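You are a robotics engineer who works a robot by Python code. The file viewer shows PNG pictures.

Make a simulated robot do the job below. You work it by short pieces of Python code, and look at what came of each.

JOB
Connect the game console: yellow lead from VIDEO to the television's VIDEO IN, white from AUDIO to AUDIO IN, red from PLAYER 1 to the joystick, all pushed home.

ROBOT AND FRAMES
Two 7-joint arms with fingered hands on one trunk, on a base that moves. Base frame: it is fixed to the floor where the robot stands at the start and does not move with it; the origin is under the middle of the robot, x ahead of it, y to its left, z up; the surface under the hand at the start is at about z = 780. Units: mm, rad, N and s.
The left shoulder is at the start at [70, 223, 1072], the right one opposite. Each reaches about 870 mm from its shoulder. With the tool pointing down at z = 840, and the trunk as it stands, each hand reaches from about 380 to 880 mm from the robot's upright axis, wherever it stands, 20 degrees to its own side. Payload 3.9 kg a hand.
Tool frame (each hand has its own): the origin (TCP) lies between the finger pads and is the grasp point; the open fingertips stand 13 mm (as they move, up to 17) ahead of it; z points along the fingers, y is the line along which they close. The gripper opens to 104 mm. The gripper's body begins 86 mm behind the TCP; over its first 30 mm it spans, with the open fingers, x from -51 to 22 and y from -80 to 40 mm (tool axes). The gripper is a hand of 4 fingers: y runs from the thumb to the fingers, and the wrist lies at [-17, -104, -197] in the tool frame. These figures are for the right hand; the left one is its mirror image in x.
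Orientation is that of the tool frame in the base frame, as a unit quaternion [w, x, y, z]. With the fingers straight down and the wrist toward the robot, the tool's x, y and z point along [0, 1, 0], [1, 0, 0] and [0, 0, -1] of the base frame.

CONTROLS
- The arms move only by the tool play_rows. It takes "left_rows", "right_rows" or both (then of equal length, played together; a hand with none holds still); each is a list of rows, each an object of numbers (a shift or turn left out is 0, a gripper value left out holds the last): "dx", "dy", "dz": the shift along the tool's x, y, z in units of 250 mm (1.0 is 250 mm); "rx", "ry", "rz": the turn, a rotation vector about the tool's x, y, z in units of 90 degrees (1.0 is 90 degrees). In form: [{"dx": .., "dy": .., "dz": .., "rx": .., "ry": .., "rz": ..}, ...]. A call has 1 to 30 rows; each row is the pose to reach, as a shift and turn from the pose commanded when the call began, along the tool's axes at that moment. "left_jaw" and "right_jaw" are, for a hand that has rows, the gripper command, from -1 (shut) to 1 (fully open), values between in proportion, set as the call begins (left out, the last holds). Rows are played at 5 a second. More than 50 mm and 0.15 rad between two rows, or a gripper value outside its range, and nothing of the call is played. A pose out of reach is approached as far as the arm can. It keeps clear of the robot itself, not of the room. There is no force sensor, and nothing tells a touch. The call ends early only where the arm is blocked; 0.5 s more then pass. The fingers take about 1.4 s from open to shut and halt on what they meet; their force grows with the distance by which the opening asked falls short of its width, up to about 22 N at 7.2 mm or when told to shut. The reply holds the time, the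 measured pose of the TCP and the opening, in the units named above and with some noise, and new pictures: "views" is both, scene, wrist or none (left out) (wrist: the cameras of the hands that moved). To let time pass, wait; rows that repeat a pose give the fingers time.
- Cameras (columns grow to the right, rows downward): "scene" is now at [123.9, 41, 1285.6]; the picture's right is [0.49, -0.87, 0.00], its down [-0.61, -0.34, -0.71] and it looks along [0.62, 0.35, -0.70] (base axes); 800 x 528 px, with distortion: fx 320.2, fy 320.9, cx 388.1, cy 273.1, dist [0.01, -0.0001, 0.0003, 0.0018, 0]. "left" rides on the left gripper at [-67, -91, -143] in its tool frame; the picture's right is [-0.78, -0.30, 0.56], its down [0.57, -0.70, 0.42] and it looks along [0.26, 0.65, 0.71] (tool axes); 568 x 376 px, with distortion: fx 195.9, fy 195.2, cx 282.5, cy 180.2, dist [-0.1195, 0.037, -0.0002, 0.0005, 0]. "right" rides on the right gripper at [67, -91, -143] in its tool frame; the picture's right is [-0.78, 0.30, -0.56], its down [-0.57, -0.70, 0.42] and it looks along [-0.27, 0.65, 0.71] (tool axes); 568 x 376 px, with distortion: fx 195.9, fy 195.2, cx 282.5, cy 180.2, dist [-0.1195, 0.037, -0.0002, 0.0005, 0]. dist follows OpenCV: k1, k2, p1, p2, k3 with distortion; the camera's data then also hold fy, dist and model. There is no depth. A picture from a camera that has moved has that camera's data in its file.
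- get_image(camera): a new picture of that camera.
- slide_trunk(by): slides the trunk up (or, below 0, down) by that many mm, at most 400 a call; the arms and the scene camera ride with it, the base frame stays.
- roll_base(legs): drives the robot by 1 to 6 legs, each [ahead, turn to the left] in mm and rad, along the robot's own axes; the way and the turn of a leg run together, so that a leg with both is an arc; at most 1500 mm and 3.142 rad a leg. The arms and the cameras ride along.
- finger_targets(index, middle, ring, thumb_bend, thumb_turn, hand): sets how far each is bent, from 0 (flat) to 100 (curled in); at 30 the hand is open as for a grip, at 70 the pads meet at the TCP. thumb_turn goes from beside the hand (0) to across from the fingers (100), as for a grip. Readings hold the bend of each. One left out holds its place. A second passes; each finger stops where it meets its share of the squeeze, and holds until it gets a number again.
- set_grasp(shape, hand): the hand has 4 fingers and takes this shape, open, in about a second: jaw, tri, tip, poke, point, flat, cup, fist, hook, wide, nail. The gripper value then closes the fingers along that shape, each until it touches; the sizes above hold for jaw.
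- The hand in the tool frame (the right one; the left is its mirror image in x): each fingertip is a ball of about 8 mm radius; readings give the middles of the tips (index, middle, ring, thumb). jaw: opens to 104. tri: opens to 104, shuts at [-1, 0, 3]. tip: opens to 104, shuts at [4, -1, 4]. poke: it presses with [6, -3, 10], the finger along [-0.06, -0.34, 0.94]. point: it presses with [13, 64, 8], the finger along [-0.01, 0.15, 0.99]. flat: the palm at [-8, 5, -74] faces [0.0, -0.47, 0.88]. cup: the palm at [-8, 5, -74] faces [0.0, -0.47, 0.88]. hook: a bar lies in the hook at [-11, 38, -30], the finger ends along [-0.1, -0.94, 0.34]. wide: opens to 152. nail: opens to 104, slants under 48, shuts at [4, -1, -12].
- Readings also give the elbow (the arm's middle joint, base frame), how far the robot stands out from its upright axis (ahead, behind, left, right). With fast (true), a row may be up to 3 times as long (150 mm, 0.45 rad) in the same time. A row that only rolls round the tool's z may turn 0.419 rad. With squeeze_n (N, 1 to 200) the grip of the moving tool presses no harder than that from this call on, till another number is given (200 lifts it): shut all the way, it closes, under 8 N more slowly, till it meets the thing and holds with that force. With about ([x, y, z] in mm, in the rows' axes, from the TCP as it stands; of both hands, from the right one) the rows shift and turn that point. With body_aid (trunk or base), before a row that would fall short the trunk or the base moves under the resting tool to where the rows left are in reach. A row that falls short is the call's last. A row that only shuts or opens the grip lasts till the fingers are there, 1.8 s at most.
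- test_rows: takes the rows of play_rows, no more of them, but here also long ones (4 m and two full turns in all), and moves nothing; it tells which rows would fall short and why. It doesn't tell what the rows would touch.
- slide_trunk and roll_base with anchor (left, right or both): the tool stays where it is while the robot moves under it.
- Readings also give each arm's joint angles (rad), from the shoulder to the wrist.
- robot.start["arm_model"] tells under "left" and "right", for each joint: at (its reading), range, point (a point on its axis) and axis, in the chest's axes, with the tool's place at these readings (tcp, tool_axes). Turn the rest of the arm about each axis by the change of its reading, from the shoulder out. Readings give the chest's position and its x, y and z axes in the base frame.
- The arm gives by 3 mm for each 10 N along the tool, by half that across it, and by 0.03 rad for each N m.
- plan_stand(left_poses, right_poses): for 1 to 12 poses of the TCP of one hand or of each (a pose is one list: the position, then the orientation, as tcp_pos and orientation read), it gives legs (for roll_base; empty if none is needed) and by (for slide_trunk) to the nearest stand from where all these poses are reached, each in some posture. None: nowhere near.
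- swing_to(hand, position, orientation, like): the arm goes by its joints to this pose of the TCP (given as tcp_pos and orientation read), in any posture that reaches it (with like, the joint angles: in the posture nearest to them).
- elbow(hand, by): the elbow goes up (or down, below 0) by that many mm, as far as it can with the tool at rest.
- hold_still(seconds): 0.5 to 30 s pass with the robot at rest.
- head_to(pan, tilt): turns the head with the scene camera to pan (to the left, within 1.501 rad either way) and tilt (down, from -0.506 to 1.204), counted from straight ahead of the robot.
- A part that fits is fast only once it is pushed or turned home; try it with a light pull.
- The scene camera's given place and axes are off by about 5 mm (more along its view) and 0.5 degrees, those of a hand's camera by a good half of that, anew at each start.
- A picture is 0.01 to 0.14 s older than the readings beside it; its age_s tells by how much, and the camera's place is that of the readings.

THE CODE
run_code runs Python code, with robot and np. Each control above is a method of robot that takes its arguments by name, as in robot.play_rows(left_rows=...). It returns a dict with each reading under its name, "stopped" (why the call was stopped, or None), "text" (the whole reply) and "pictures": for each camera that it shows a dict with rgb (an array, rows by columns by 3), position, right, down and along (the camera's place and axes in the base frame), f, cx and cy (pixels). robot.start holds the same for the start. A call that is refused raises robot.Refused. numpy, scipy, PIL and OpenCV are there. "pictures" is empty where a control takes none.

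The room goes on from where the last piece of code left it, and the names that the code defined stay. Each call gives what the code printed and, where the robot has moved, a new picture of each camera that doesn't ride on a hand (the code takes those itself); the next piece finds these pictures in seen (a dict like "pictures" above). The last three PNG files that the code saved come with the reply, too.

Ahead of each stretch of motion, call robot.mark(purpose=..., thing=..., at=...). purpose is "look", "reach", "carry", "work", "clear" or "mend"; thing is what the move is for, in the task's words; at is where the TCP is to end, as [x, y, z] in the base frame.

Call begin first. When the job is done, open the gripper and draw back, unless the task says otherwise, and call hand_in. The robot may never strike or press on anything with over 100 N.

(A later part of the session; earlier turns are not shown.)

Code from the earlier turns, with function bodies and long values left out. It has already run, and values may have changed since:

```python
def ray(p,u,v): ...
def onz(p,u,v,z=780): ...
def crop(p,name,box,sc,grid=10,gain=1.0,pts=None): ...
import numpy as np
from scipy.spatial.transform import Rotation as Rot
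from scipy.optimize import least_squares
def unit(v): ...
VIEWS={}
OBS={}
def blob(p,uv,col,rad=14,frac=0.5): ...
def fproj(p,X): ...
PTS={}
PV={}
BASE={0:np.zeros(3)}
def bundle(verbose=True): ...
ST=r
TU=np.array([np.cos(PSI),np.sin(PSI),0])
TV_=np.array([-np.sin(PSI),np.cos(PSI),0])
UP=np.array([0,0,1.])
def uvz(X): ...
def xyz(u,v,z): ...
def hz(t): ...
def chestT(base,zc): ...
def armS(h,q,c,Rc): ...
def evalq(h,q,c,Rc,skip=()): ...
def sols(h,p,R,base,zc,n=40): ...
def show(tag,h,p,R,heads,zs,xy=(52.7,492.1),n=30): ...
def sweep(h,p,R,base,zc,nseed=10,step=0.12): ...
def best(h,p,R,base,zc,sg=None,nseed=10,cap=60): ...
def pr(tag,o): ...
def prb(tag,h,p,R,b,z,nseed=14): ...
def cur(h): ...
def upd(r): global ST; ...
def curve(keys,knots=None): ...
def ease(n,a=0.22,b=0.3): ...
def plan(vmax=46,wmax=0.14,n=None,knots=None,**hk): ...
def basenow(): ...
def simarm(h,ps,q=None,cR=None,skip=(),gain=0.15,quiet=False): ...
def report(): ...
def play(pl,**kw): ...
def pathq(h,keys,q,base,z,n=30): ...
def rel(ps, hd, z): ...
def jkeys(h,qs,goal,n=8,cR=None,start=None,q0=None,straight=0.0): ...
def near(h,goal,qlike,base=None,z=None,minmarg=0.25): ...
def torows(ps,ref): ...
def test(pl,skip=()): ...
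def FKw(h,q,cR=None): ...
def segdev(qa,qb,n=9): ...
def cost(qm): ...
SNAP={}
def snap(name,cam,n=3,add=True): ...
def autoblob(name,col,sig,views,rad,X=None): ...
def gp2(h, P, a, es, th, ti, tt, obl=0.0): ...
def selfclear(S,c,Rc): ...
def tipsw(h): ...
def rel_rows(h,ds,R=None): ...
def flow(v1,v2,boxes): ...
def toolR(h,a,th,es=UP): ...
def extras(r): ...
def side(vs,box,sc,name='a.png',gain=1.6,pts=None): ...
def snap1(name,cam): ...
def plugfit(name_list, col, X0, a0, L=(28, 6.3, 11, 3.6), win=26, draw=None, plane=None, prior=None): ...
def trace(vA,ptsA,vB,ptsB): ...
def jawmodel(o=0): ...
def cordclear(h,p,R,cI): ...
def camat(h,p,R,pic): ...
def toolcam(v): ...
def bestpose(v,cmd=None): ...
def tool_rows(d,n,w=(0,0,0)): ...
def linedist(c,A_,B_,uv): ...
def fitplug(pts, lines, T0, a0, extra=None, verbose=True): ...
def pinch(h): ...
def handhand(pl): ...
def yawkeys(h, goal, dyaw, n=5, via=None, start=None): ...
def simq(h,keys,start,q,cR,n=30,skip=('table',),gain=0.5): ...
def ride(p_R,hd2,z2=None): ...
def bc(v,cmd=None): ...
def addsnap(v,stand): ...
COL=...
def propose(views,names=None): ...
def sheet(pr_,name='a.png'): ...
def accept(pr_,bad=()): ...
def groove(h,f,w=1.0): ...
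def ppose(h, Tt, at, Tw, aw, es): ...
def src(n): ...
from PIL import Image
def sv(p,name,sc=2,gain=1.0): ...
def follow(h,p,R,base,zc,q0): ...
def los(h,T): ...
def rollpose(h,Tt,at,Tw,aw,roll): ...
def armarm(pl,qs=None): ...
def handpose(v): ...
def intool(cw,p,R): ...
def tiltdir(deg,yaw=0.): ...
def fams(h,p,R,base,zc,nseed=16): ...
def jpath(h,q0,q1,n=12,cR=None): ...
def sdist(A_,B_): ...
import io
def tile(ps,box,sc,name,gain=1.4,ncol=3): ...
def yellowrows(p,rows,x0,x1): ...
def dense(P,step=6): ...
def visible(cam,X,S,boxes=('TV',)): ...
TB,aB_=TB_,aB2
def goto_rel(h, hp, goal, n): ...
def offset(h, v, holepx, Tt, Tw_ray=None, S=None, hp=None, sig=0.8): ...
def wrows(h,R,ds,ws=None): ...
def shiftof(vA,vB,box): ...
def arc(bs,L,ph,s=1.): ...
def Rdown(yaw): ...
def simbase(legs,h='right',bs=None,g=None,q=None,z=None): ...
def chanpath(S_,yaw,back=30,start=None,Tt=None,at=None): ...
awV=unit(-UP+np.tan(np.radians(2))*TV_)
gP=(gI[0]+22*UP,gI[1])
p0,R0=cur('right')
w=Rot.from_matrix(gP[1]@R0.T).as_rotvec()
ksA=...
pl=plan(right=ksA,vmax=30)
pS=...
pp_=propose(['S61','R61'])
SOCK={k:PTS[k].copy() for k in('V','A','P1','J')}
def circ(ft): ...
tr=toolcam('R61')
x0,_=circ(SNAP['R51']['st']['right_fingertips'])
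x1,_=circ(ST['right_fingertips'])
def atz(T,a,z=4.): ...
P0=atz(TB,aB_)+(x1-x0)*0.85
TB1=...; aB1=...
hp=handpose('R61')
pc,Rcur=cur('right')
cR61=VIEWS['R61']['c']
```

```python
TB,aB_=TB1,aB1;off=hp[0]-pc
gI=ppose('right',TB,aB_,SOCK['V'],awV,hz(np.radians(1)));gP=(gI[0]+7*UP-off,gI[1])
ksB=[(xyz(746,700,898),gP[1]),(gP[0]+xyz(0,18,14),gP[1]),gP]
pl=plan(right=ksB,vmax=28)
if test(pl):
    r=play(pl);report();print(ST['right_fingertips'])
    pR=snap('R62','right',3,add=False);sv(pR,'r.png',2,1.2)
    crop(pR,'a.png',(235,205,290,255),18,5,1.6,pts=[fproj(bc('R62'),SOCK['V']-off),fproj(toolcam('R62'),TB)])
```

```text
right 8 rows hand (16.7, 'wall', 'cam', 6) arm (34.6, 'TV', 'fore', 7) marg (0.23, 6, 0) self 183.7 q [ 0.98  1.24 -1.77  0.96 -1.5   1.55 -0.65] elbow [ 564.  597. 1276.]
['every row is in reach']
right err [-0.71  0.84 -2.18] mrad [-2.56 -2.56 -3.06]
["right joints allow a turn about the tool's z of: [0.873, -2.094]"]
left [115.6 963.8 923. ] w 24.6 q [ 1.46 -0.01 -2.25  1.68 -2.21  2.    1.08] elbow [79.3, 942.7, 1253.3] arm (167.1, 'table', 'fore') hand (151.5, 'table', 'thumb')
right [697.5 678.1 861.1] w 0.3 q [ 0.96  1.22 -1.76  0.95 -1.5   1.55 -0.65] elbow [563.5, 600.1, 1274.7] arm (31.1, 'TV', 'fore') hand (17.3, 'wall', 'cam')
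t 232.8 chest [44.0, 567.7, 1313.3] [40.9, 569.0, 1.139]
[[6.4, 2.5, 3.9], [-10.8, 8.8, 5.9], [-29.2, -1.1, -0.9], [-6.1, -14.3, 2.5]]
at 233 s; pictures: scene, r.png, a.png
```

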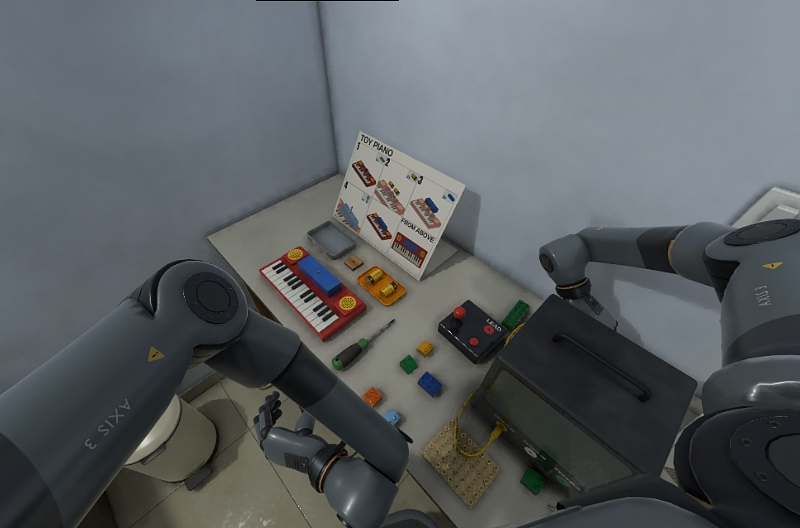

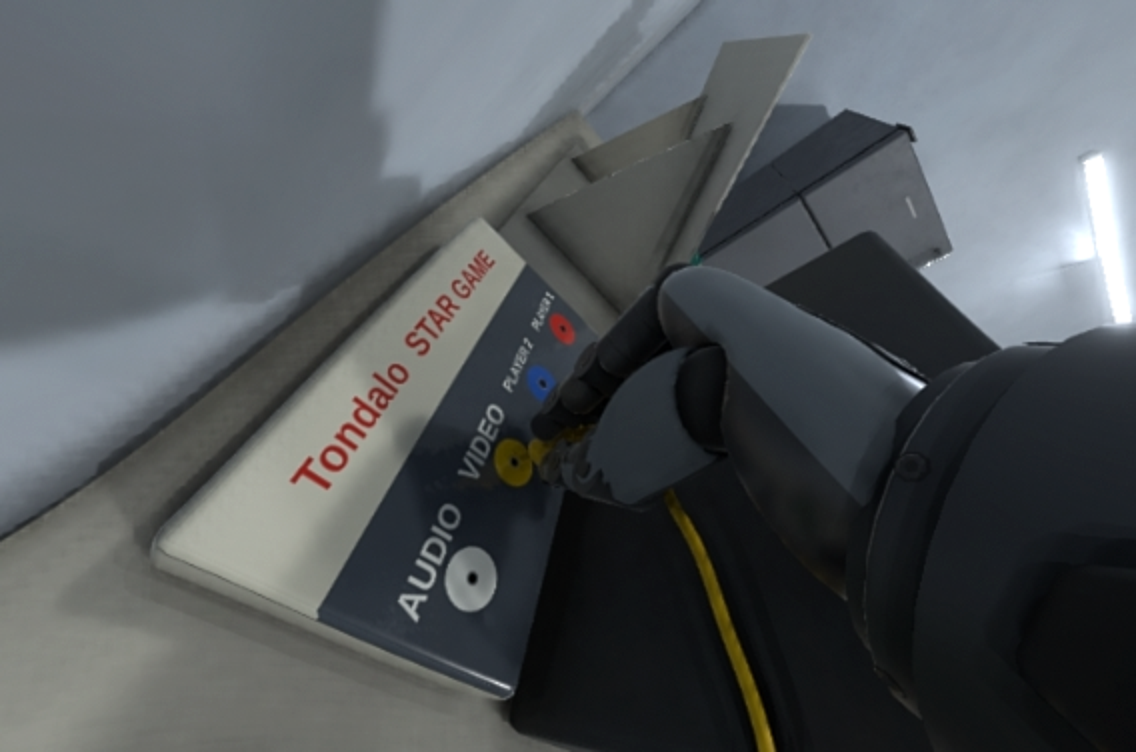

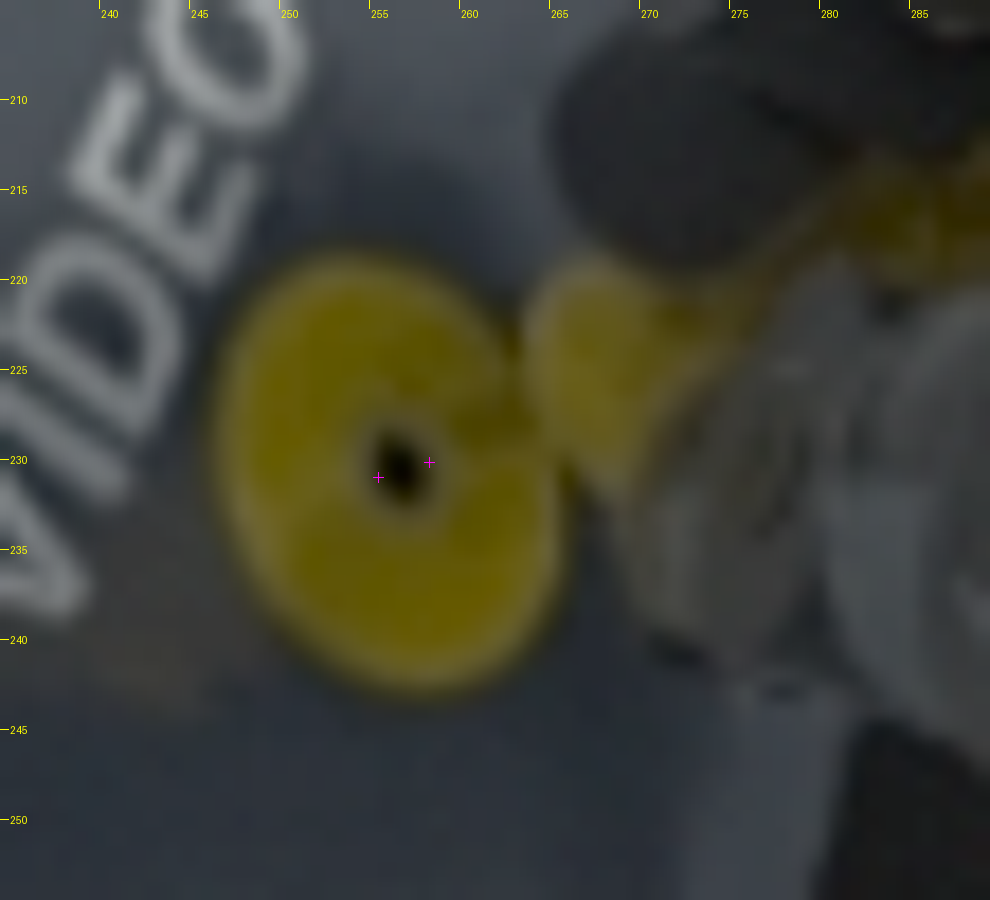

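```python
addsnap('R62',6);pp_=propose(['R62'],['A','P1','P2']);print([(n,round(u,1),round(w,1)) for v,n,u,w,sg,rp in pp_]);accept([x for x in pp_ if x[1]!='P2']);OBS['V']['R62']=(256.1,230.8,0.25)
bundle(False);SOCK={k:PTS[k].copy() for k in('V','A','P1','J')};print({k:uvz(v).round(1) for k,v in SOCK.items()},PV['R62'])
hp=handpose('R62');e=hp[0]+hp[1]@TB-SOCK['V'];print('offset',uvz(e),'dir',uvz(hp[1]@aB_),fproj(VIEWS['R62']['c'],SOCK['V']))
```

```text
[('A', np.float64(234.9), np.float64(289.4)), ('P1', np.float64(280.6), np.float64(164.0)), ('P2', np.float64(269.5), np.float64(190.5))]
{'V': array([745.3, 623.1, 822. ]), 'A': array([745.4, 683.6, 822.2]), 'P1': array([745.4, 503.1, 822.3]), 'J': array([652.1, 798.3, 820.1])} [ 0.07 -0.32  0.16  0.37 -0.25 -0.31]
offset [-0.09  0.69  4.1 ] dir [ 0.    0.03 -1.  ] [256.05 230.83]
at 233 s; pictures: none, as the robot has not moved
```

```python
lat=-(e-UP*e[2]);R_=hp[1]
robot.mark(purpose='work',thing="yellow lead into the console's VIDEO",at=[float(x) for x in (hp[0]-e-14*UP).round()])
r=upd(robot.play_rows(right_rows=wrows('right',R_,[lat-1*UP,lat-3*UP,lat-5.5*UP,lat-8*UP,lat-9.5*UP])));print(r['stopped'],ST['right_fingertips'])
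pR=snap('R63','right',3,add=False);bp=bestpose('R63');b0=bestpose('R62');offR=hp[0]-b0[0];print(uvz(bp[0]+offR+bp[1]@TB-SOCK['V']))
side(['R62','R63'],(240,205,290,250),14,'a.png',1.8)
```

```text
None [[6.4, 2.5, 3.9], [-10.8, 8.8, 5.9], [-29.2, -1.1, -0.9], [-6.1, -14.3, 2.5]]
[ 1.35 -0.95 -0.89]
at 235 s; pictures: scene, a.png
```

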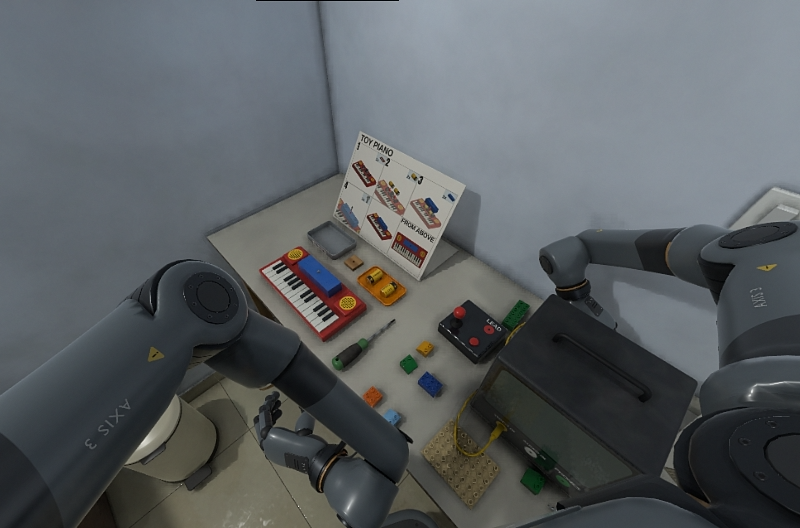

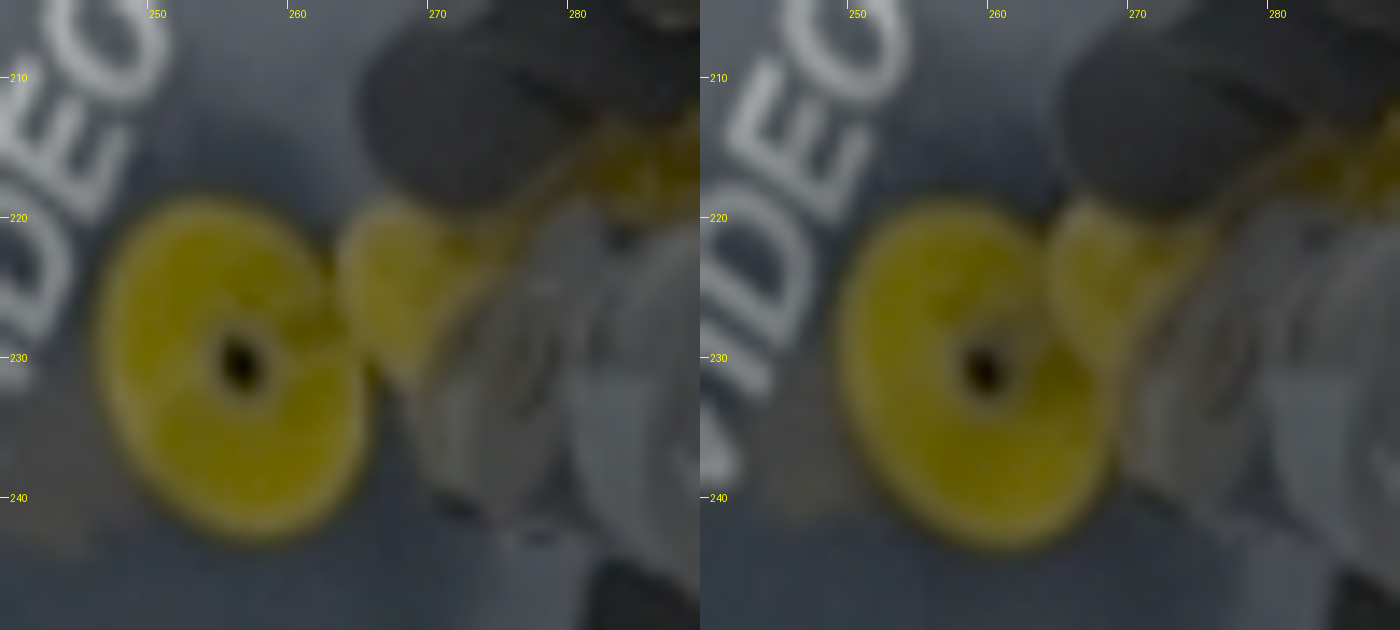

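```python
pR=snap('R63b','right',10,add=False)
def enh(v,box,sc,name,ch=None):
    a=SNAP[v]['p']['rgb'][box[1]:box[3],box[0]:box[2]].astype(float);outs=[]
    for k in (a,np.repeat(a[...,2:3],3,2),np.repeat(a[...,0:1],3,2)):
        lo,hi=np.percentile(k,0.5),np.percentile(k,99.5);im=np.zeros_like(SNAP[v]['p']['rgb']);im[box[1]:box[3],box[0]:box[2]]=np.clip((k-lo)/(hi-lo)*255,0,255)
        b=io.BytesIO();b.name='t.png';crop(im,b,box,sc,5,1.0);b.seek(0);outs.append(np.array(Image.open(b)))
    Image.fromarray(np.hstack(outs)).save(name)
enh('R63b',(251,219,275,241),22,'a.png');enh('R62',(248,219,272,241),22,'b.png')
c63=camat('right',bp[0]+offR,bp[1],SNAP['R63']['p'])
for d in ((1,0),(0,1)): print(d,uvz(onz(c63,259.8+d[0],231+d[1],822)-onz(c63,259.8,231,822)))
```

```text
(1, 0) [-1.12 -0.74  0.  ]
(0, 1) [-0.39  0.99  0.  ]
at 238 s; pictures: a.png, b.png
```

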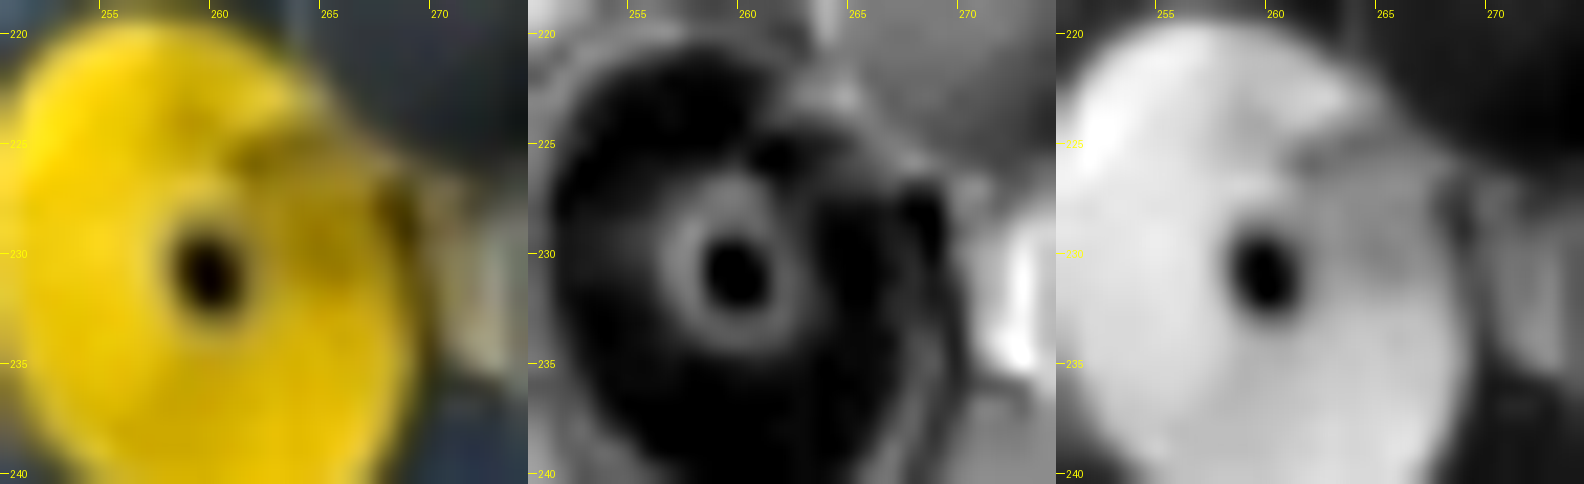

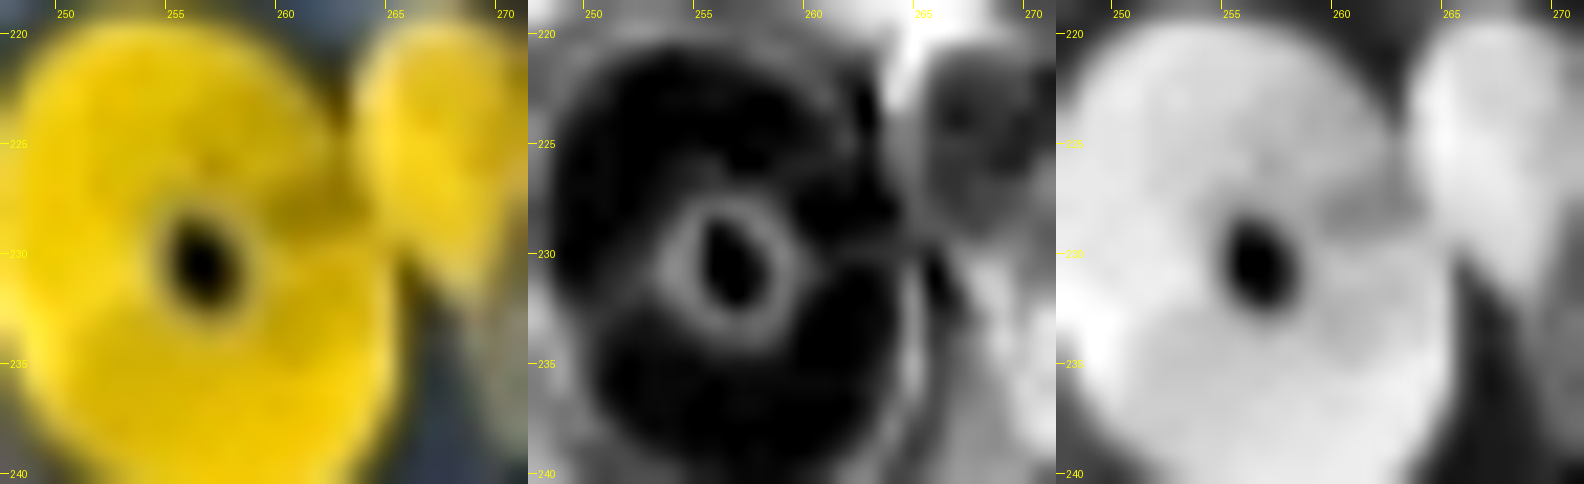

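```python
r=upd(robot.hold_still(seconds=0.5));print(ST['right_fingertips'],ST['right_width']);report()
pR=snap('R64','right',3,add=False)
side(['R63','R64'],(240,195,305,255),11,'a.png',2.2);sv(pR,'r.png',2,1.5)
```

```text
[[6.3, -6.6, 0.2], [-10.8, 10.5, 6.1], [-29.2, -1.1, -0.9], [-4.3, -10.1, 2.7]] 0.3
left [115.7 963.8 923. ] w 24.6 q [ 1.46 -0.01 -2.25  1.68 -2.21  2.    1.08] elbow [79.3, 942.7, 1253.3] arm (167.5, 'table', 'fore') hand (151.4, 'table', 'thumb')
right [698.3 677.  853.2] w 0.3 q [ 0.95  1.21 -1.75  0.93 -1.5   1.54 -0.65] elbow [561.6, 599.3, 1269.2] arm (28.0, 'TV', 'fore') hand (17.1, 'wall', 'cam')
t 238.6 chest [43.4, 567.5, 1313.5] [40.9, 569.0, 1.139]
at 239 s; pictures: scene, a.png, r.png
```

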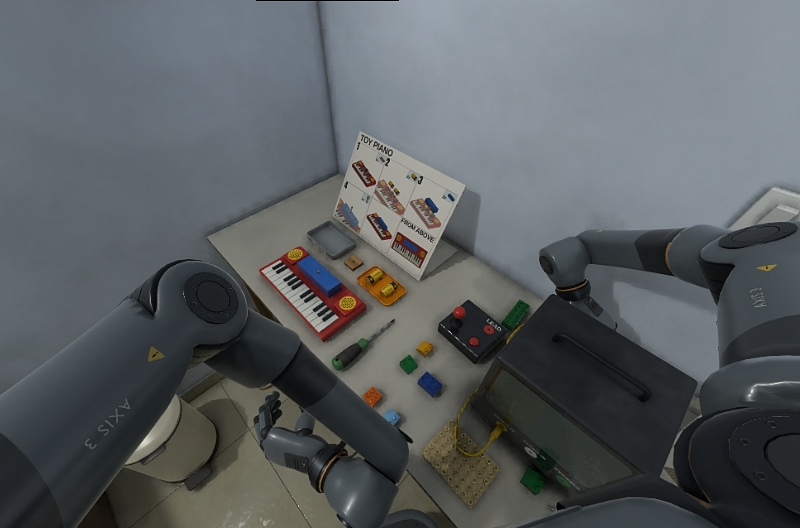

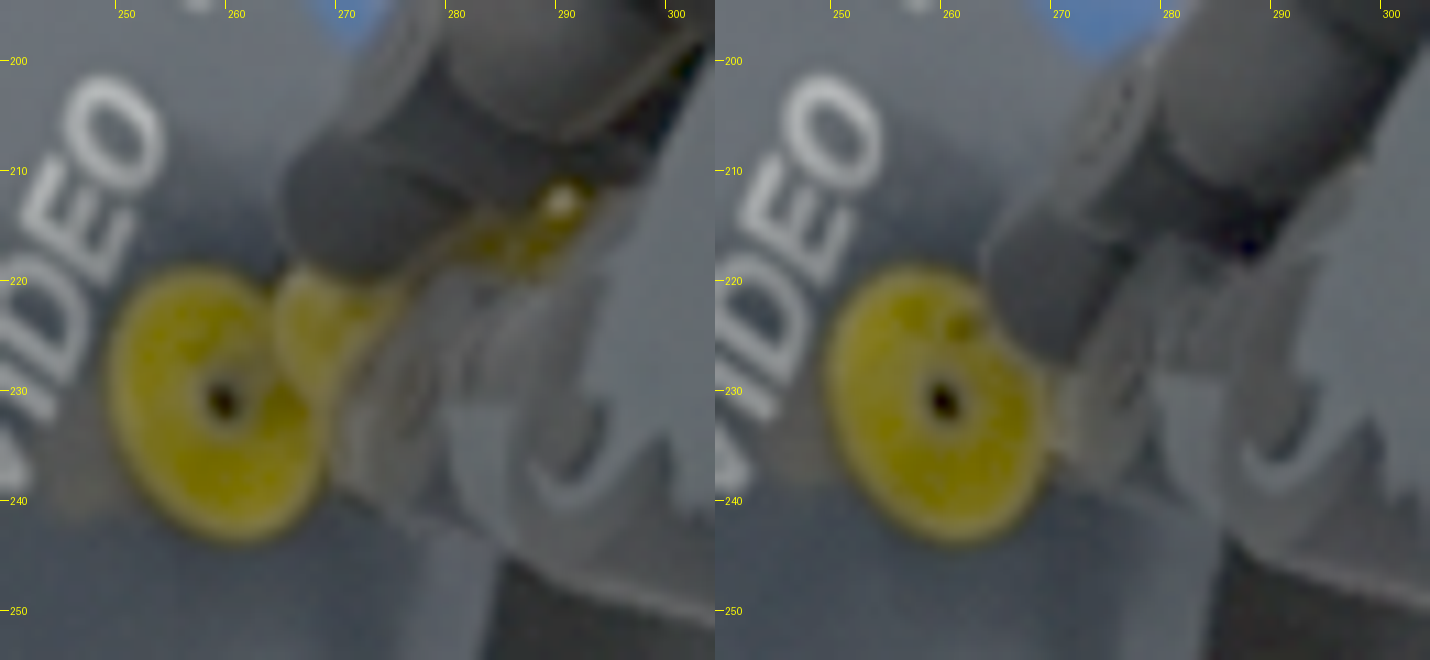

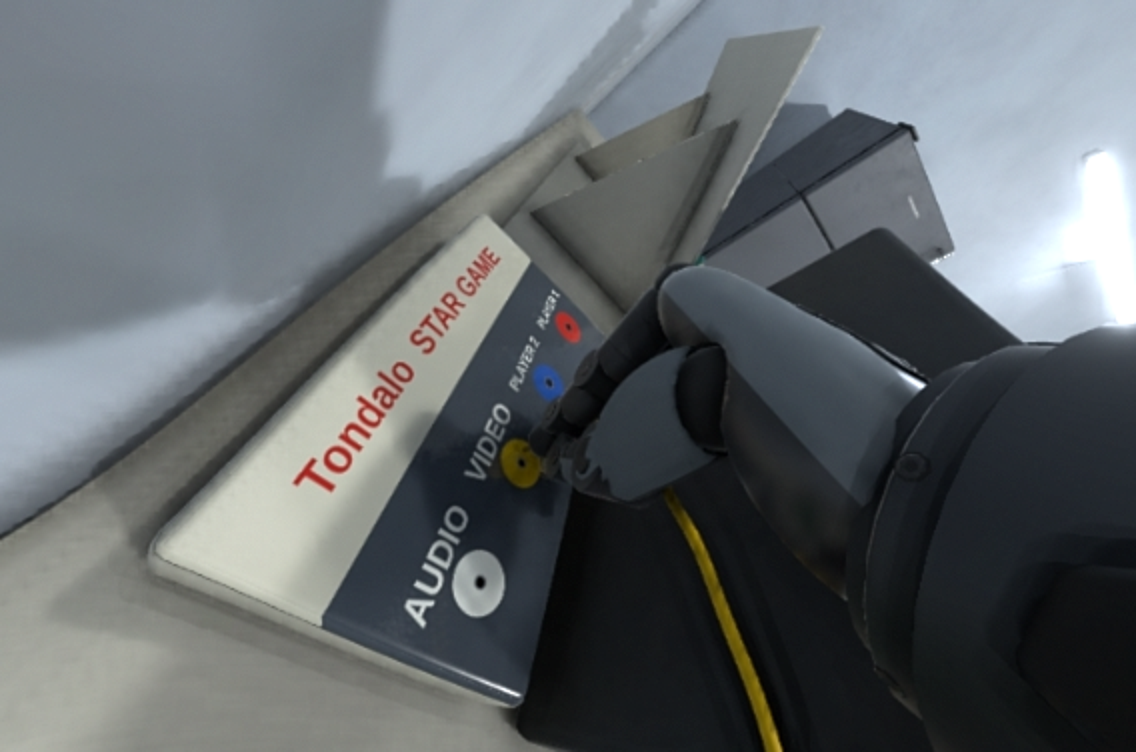

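```python
enh('R64',(251,215,275,239),22,'a.png')
print(circ(ST['right_fingertips']))
crop(pR,'b.png',(270,195,310,230),24,5,2.6)
```

```text
(array([-2.36,  1.84]), np.float64(12.09259084033396))
at 239 s; pictures: a.png, b.png
```

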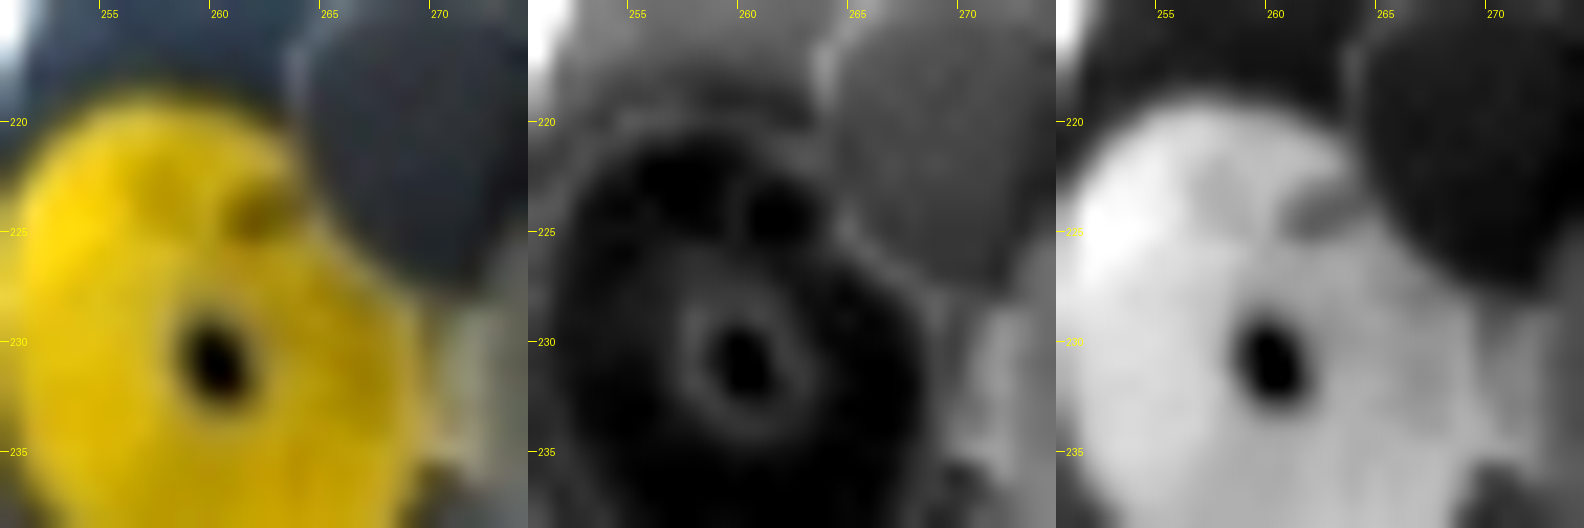

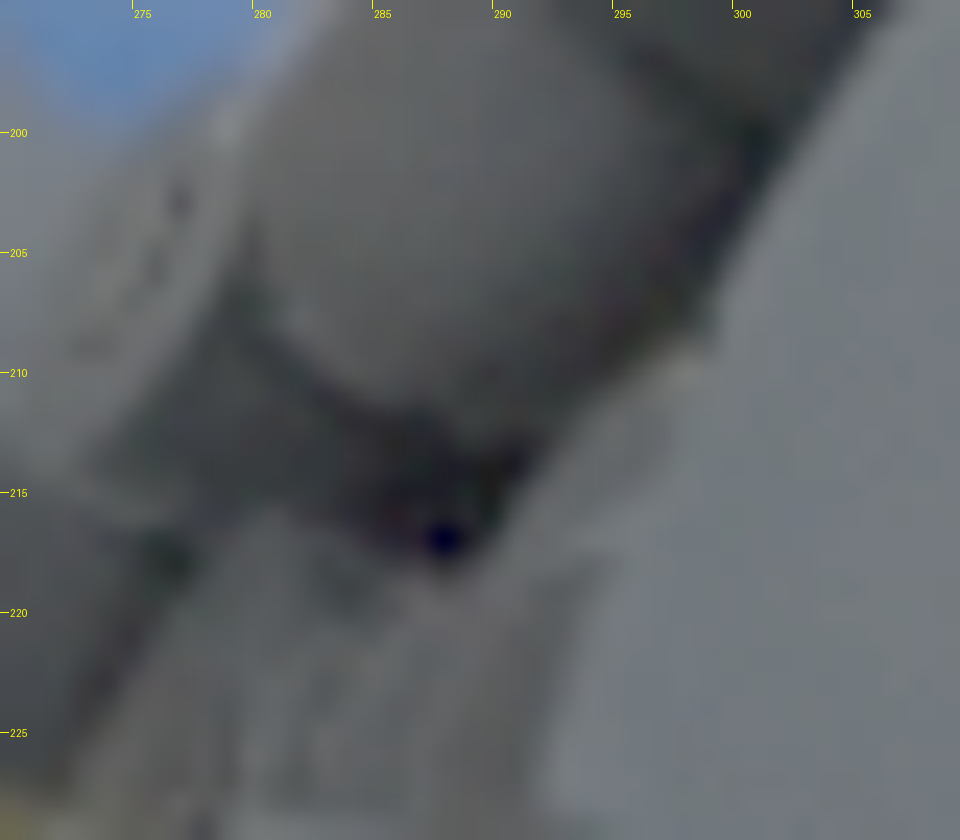

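```python
def handfrom(v,obs,sp=1.0,sr=2e-3,off=np.zeros(3)):
    # hand pose from readings plus socket pixels seen by its own camera
    p0,R0=bestpose(v);p0=p0+off;tc=toolcam(v)
    def f(x):
        R=Rot.from_rotvec(x[3:]).as_matrix()@R0;p=p0+x[:3];r=list(x[:3]/sp)+list(x[3:]/sr)
        for X,uv,sg in obs: r+=list((fproj(tc,R.T@(X-p))-uv)/sg)
        return np.array(r)
    s=least_squares(f,np.zeros(6),x_scale=[1,1,1,1e-3,1e-3,1e-3]);print('handfrom',s.x[:3].round(1),(s.x[3:]*1e3).round(1),'res',s.fun[6:].round(1));return p0+s.x[:3],Rot.from_rotvec(s.x[3:]).as_matrix()@R0
def sockobs(v,names,off=np.zeros(3)):
    p,R=bestpose(v);cam=camat(SNAP[v]['cam'],p+off,R,SNAP[v]['p']);out=[]
    for n in names:
        col,rad,sg=COL[n];X=PTS[n];uv=fproj(cam,X);rp=np.abs(fproj(cam,X+rad*np.array([cam['right'],cam['down']]))-uv).max();b=blob(cam,uv,col,int(rp*1.35+3));out.append((X,np.array(b[:2]),0.4))
    return out
hp=handfrom('R64',sockobs('R64',['A','P1'],offR)+[(SOCK['V'],np.array([259.8,231.2]),0.25)],off=offR)
c64=camat('right',*hp,SNAP['R64']['p']);Tw=onz(c64,261,224.7,SOCK['V'][2]);print('tip from hole',uvz(Tw-SOCK['V']))
TB=hp[1].T@(Tw-hp[0]);aB_=unit(TB-np.array([-3.4,1.5,3.3]));print(TB,aB_,'world',uvz(hp[1]@aB_))
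```

```text
handfrom [-0.5 -0.9  0.5] [-0.4  0.1 -0.8] res [-0.1 -0.3  0.8  0.4 -0.  -0.1]
tip from hole [ 1.23 -7.45  0.  ]
[ 1.62 -0.87 32.05] [ 0.17 -0.08  0.98] world [ 0.03 -0.06 -1.  ]
at 239 s; pictures: none, as the robot has not moved
```

```python
d=SOCK['V']-Tw
robot.mark(purpose='mend',thing="yellow plug beside the console's VIDEO hole",at=[float(x) for x in (hp[0]+d+2*UP).round()])
r=upd(robot.play_rows(right_rows=wrows('right',hp[1],[3*UP,4.5*UP+0.3*d,4.5*UP+0.75*d,4.2*UP+d])));print(r['stopped'],ST['right_fingertips'])
pR=snap('R65','right',3,add=False);enh('R65',(248,213,272,237),22,'a.png')
```

```text
None [[6.1, -6.2, 1.2], [-10.8, 10.5, 6.1], [-28.9, 0.6, 0.2], [-5.1, -10.1, 3.3]]
at 240 s; pictures: scene, a.png
```

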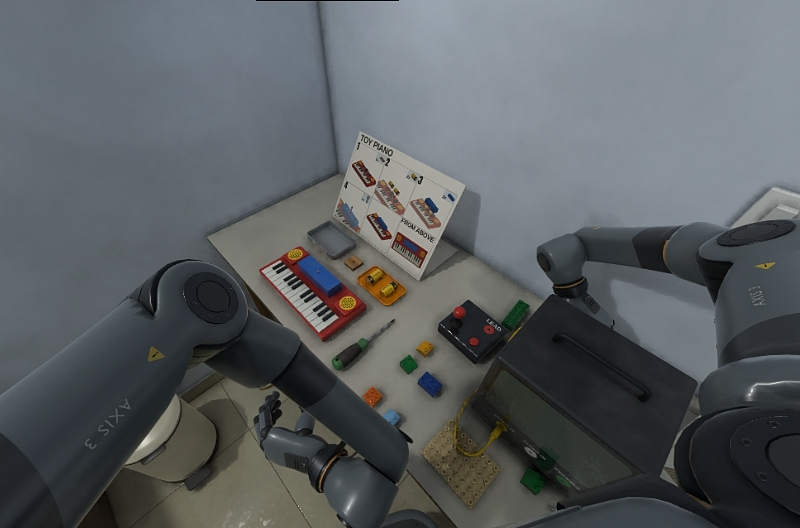

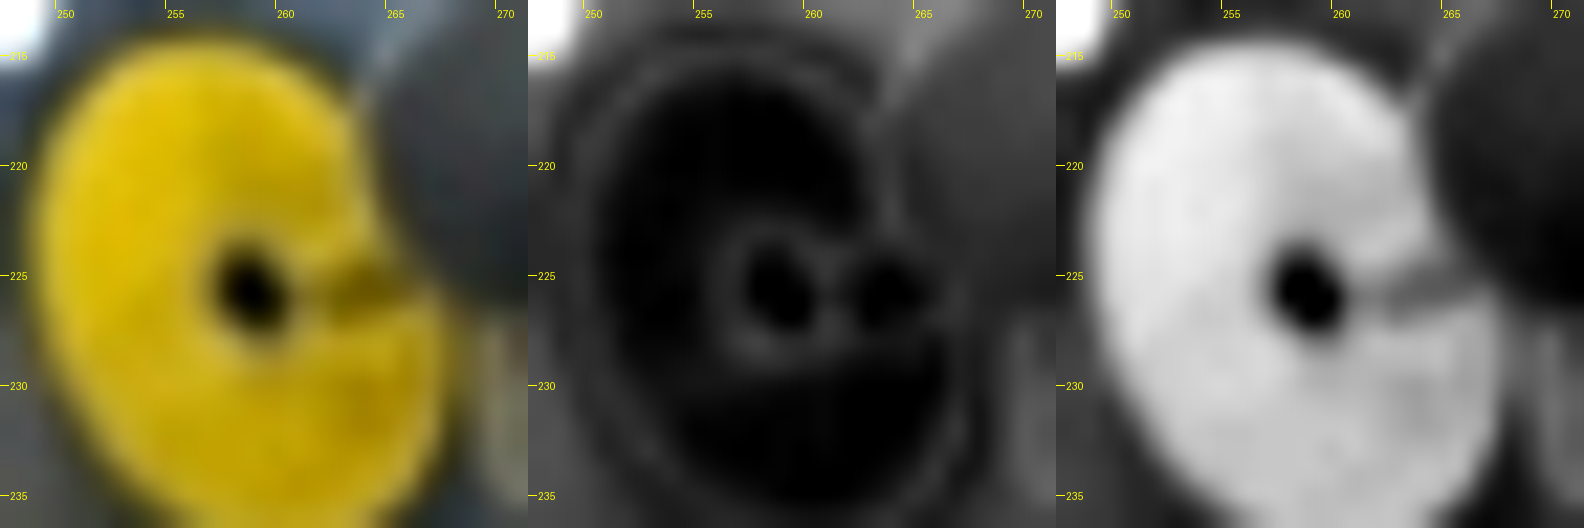

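```python
def tipatz(v,px,z):
    tc=toolcam(v);d=ray(tc,*px);return tc['position']+d*(z-tc['position'][2])/d[2]
hp=handfrom('R65',sockobs('R65',['A','P1'],offR)+[(SOCK['V'],np.array([258.4,225.9]),0.25)],off=offR)
TB=tipatz('R65',(261.2,226.5),32.4);e=hp[0]+hp[1]@TB-SOCK['V'];print(TB,uvz(e))
```

```text
handfrom [-0.3 -0.4 -0.4] [-0.2  0.  -0.9] res [-0.3 -0.8  0.4  0.4  0.1  0.4]
[ 0.5  -2.32 32.4 ] [-1.08  1.33  3.96]
at 240 s; pictures: none, as the robot has not moved
```

```python
lat=-(e-UP*e[2])
r=upd(robot.play_rows(right_rows=wrows('right',hp[1],[lat-1*UP,lat-2.5*UP,lat-3*UP])));print(r['stopped'],ST['right_fingertips'])
pR=snap('R66','right',3,add=False);enh('R66',(248,213,272,237),22,'a.png');bp=bestpose('R66');b0=bestpose('R65');print(uvz(bp[0]-b0[0]+(bp[1]-b0[1])@TB+e))
```

```text
None [[6.1, -6.2, 1.2], [-10.8, 10.5, 6.1], [-29.2, -0.7, 0.1], [-5.1, -10.1, 3.3]]
[ 0.27 -0.91 -0.04]
at 241 s; pictures: scene, a.png
```

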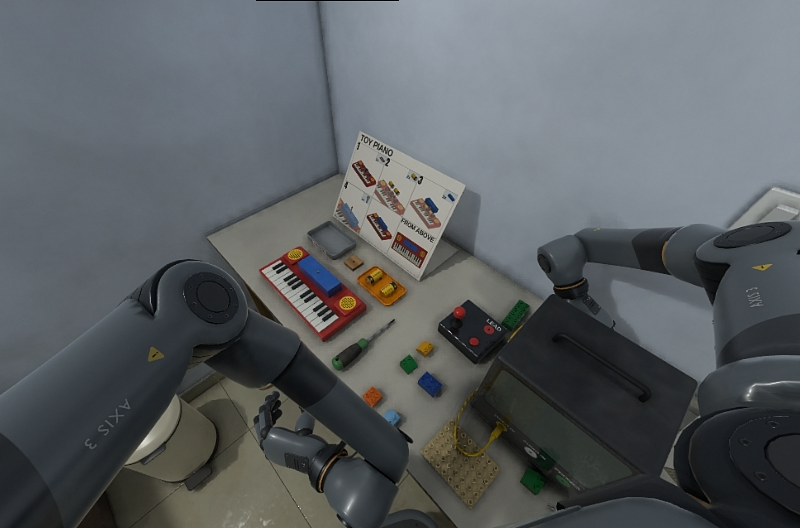

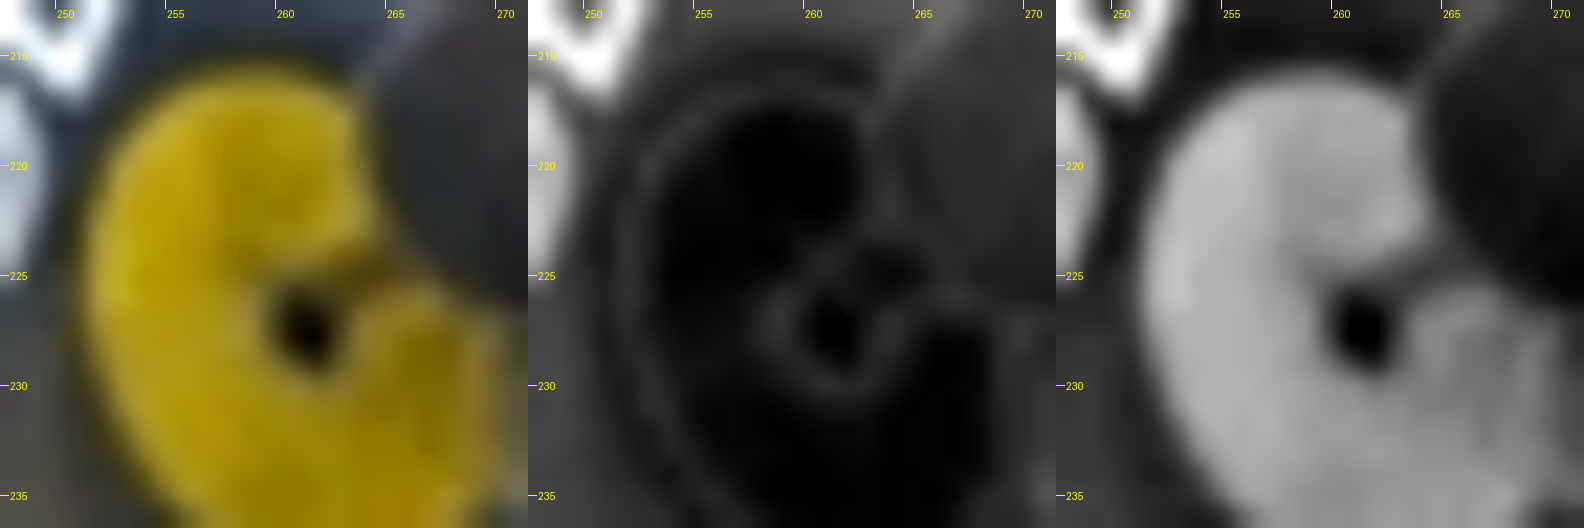

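```python
lat=-0.3*TU+1.6*TV_
r=upd(robot.play_rows(right_rows=wrows('right',hp[1],[lat*0.7,lat,lat-1.2*UP,lat-2.4*UP,lat-3.5*UP])));print(r['stopped'],ST['right_fingertips'])
pR=snap('R67','right',2,add=False);enh('R67',(248,213,272,237),22,'a.png');bp=bestpose('R67');print(uvz(bp[0]-b0[0]+(bp[1]-b0[1])@TB+e))
```

```text
None [[6.1, -6.2, 1.2], [-10.8, 10.5, 6.1], [-29.2, -0.7, 0.1], [-5.1, -10.1, 3.3]]
[-0.99  2.1  -2.38]
at 242 s; pictures: scene, a.png
```

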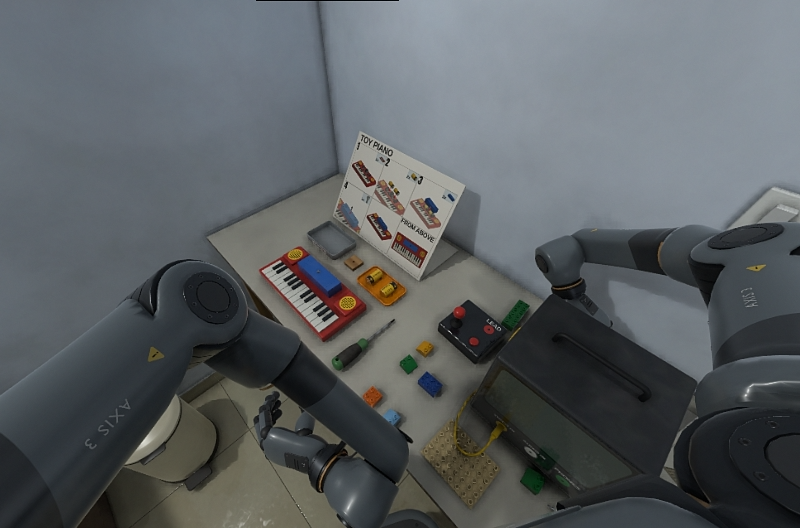

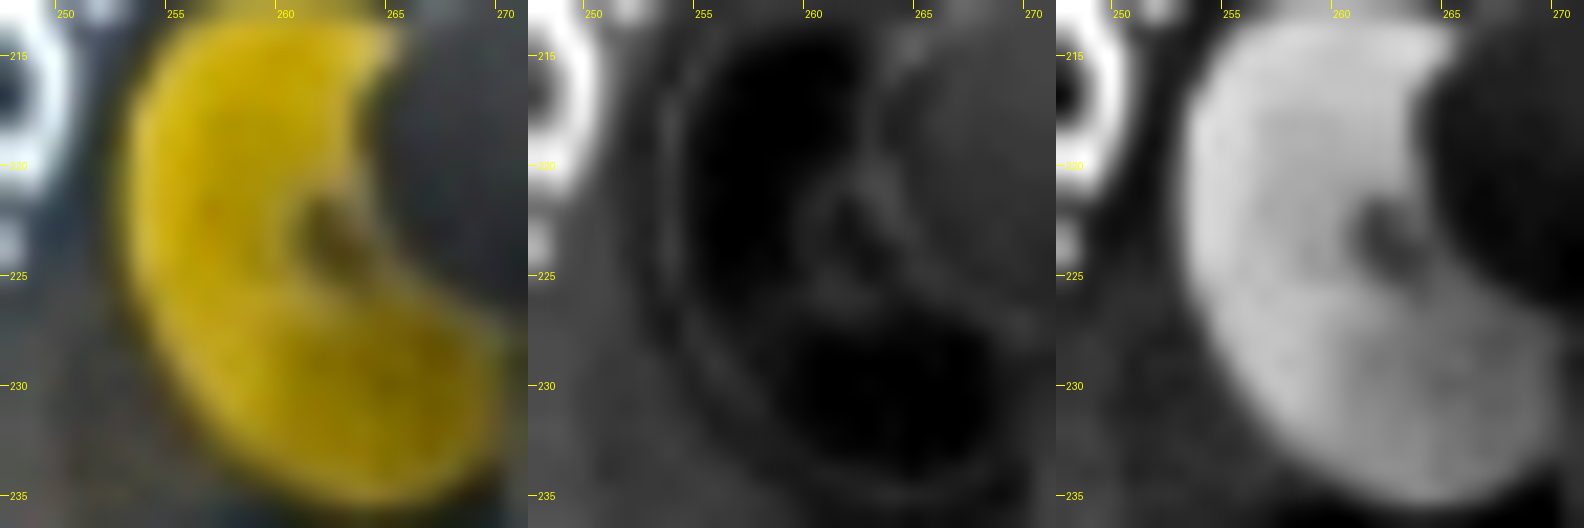

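```python
lat=0.5*TU-1.1*TV_
r=upd(robot.play_rows(right_rows=wrows('right',hp[1],[lat*0.6-1*UP,lat-3*UP,lat-5.5*UP,lat-8*UP,lat-9.5*UP])));print(r['stopped'],ST['right_fingertips'])
pR=snap('R68','right',2,add=False);side(['R67','R68'],(245,200,295,245),14,'a.png',2.0);bp=bestpose('R68');print(uvz(bp[0]-b0[0]+(bp[1]-b0[1])@TB+e))
```

```text
None [[6.3, -9.5, -0.2], [-10.6, 6.8, 4.6], [-28.8, -2.9, -1.7], [-6.2, -4.6, 0.3]]
[ -1.3    1.57 -10.51]
at 244 s; pictures: scene, a.png
```

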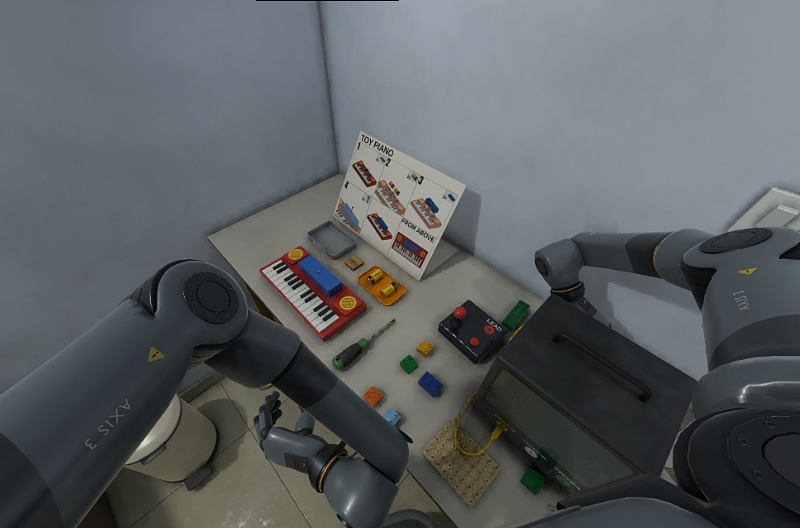

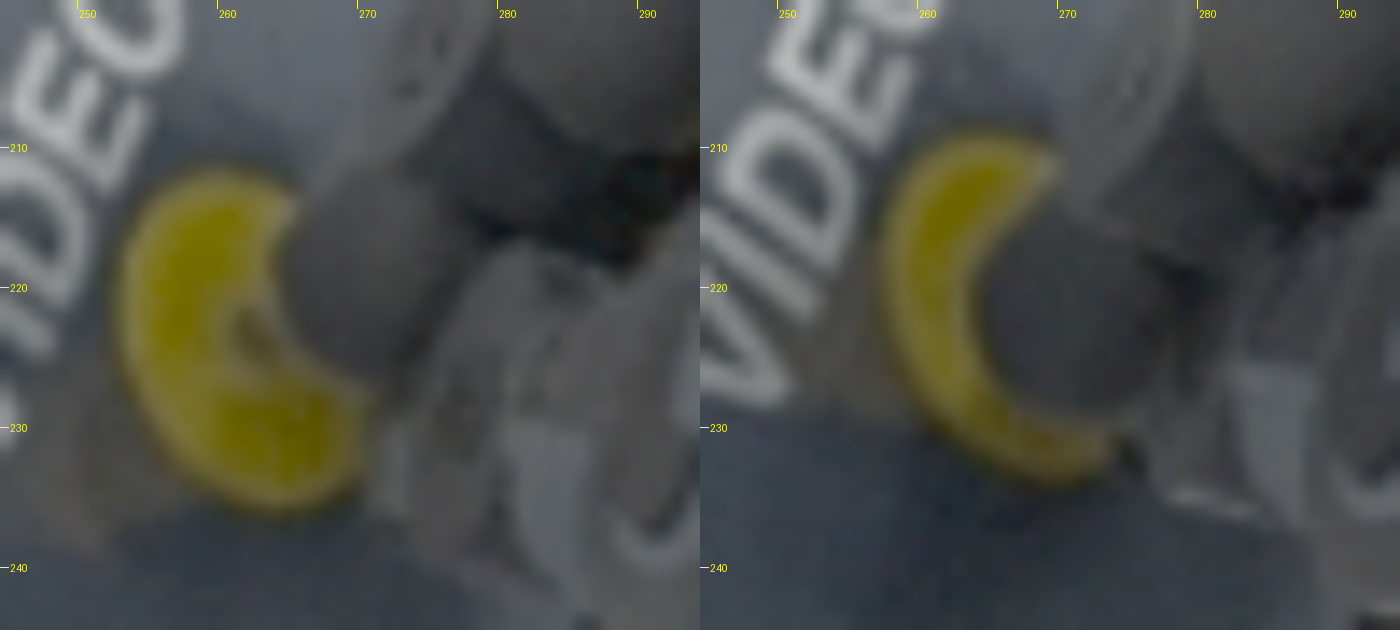

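```python
pR=snap('R69','right',6,add=False);crop(pR,'a.png',(225,165,385,300),7,10,2.4);crop(SNAP['R67']['p'],'b.png',(225,165,385,300),7,10,2.4);sv(pR,'r.png',2,1.6)
```

```text
at 244 s; pictures: a.png, b.png, r.png
```

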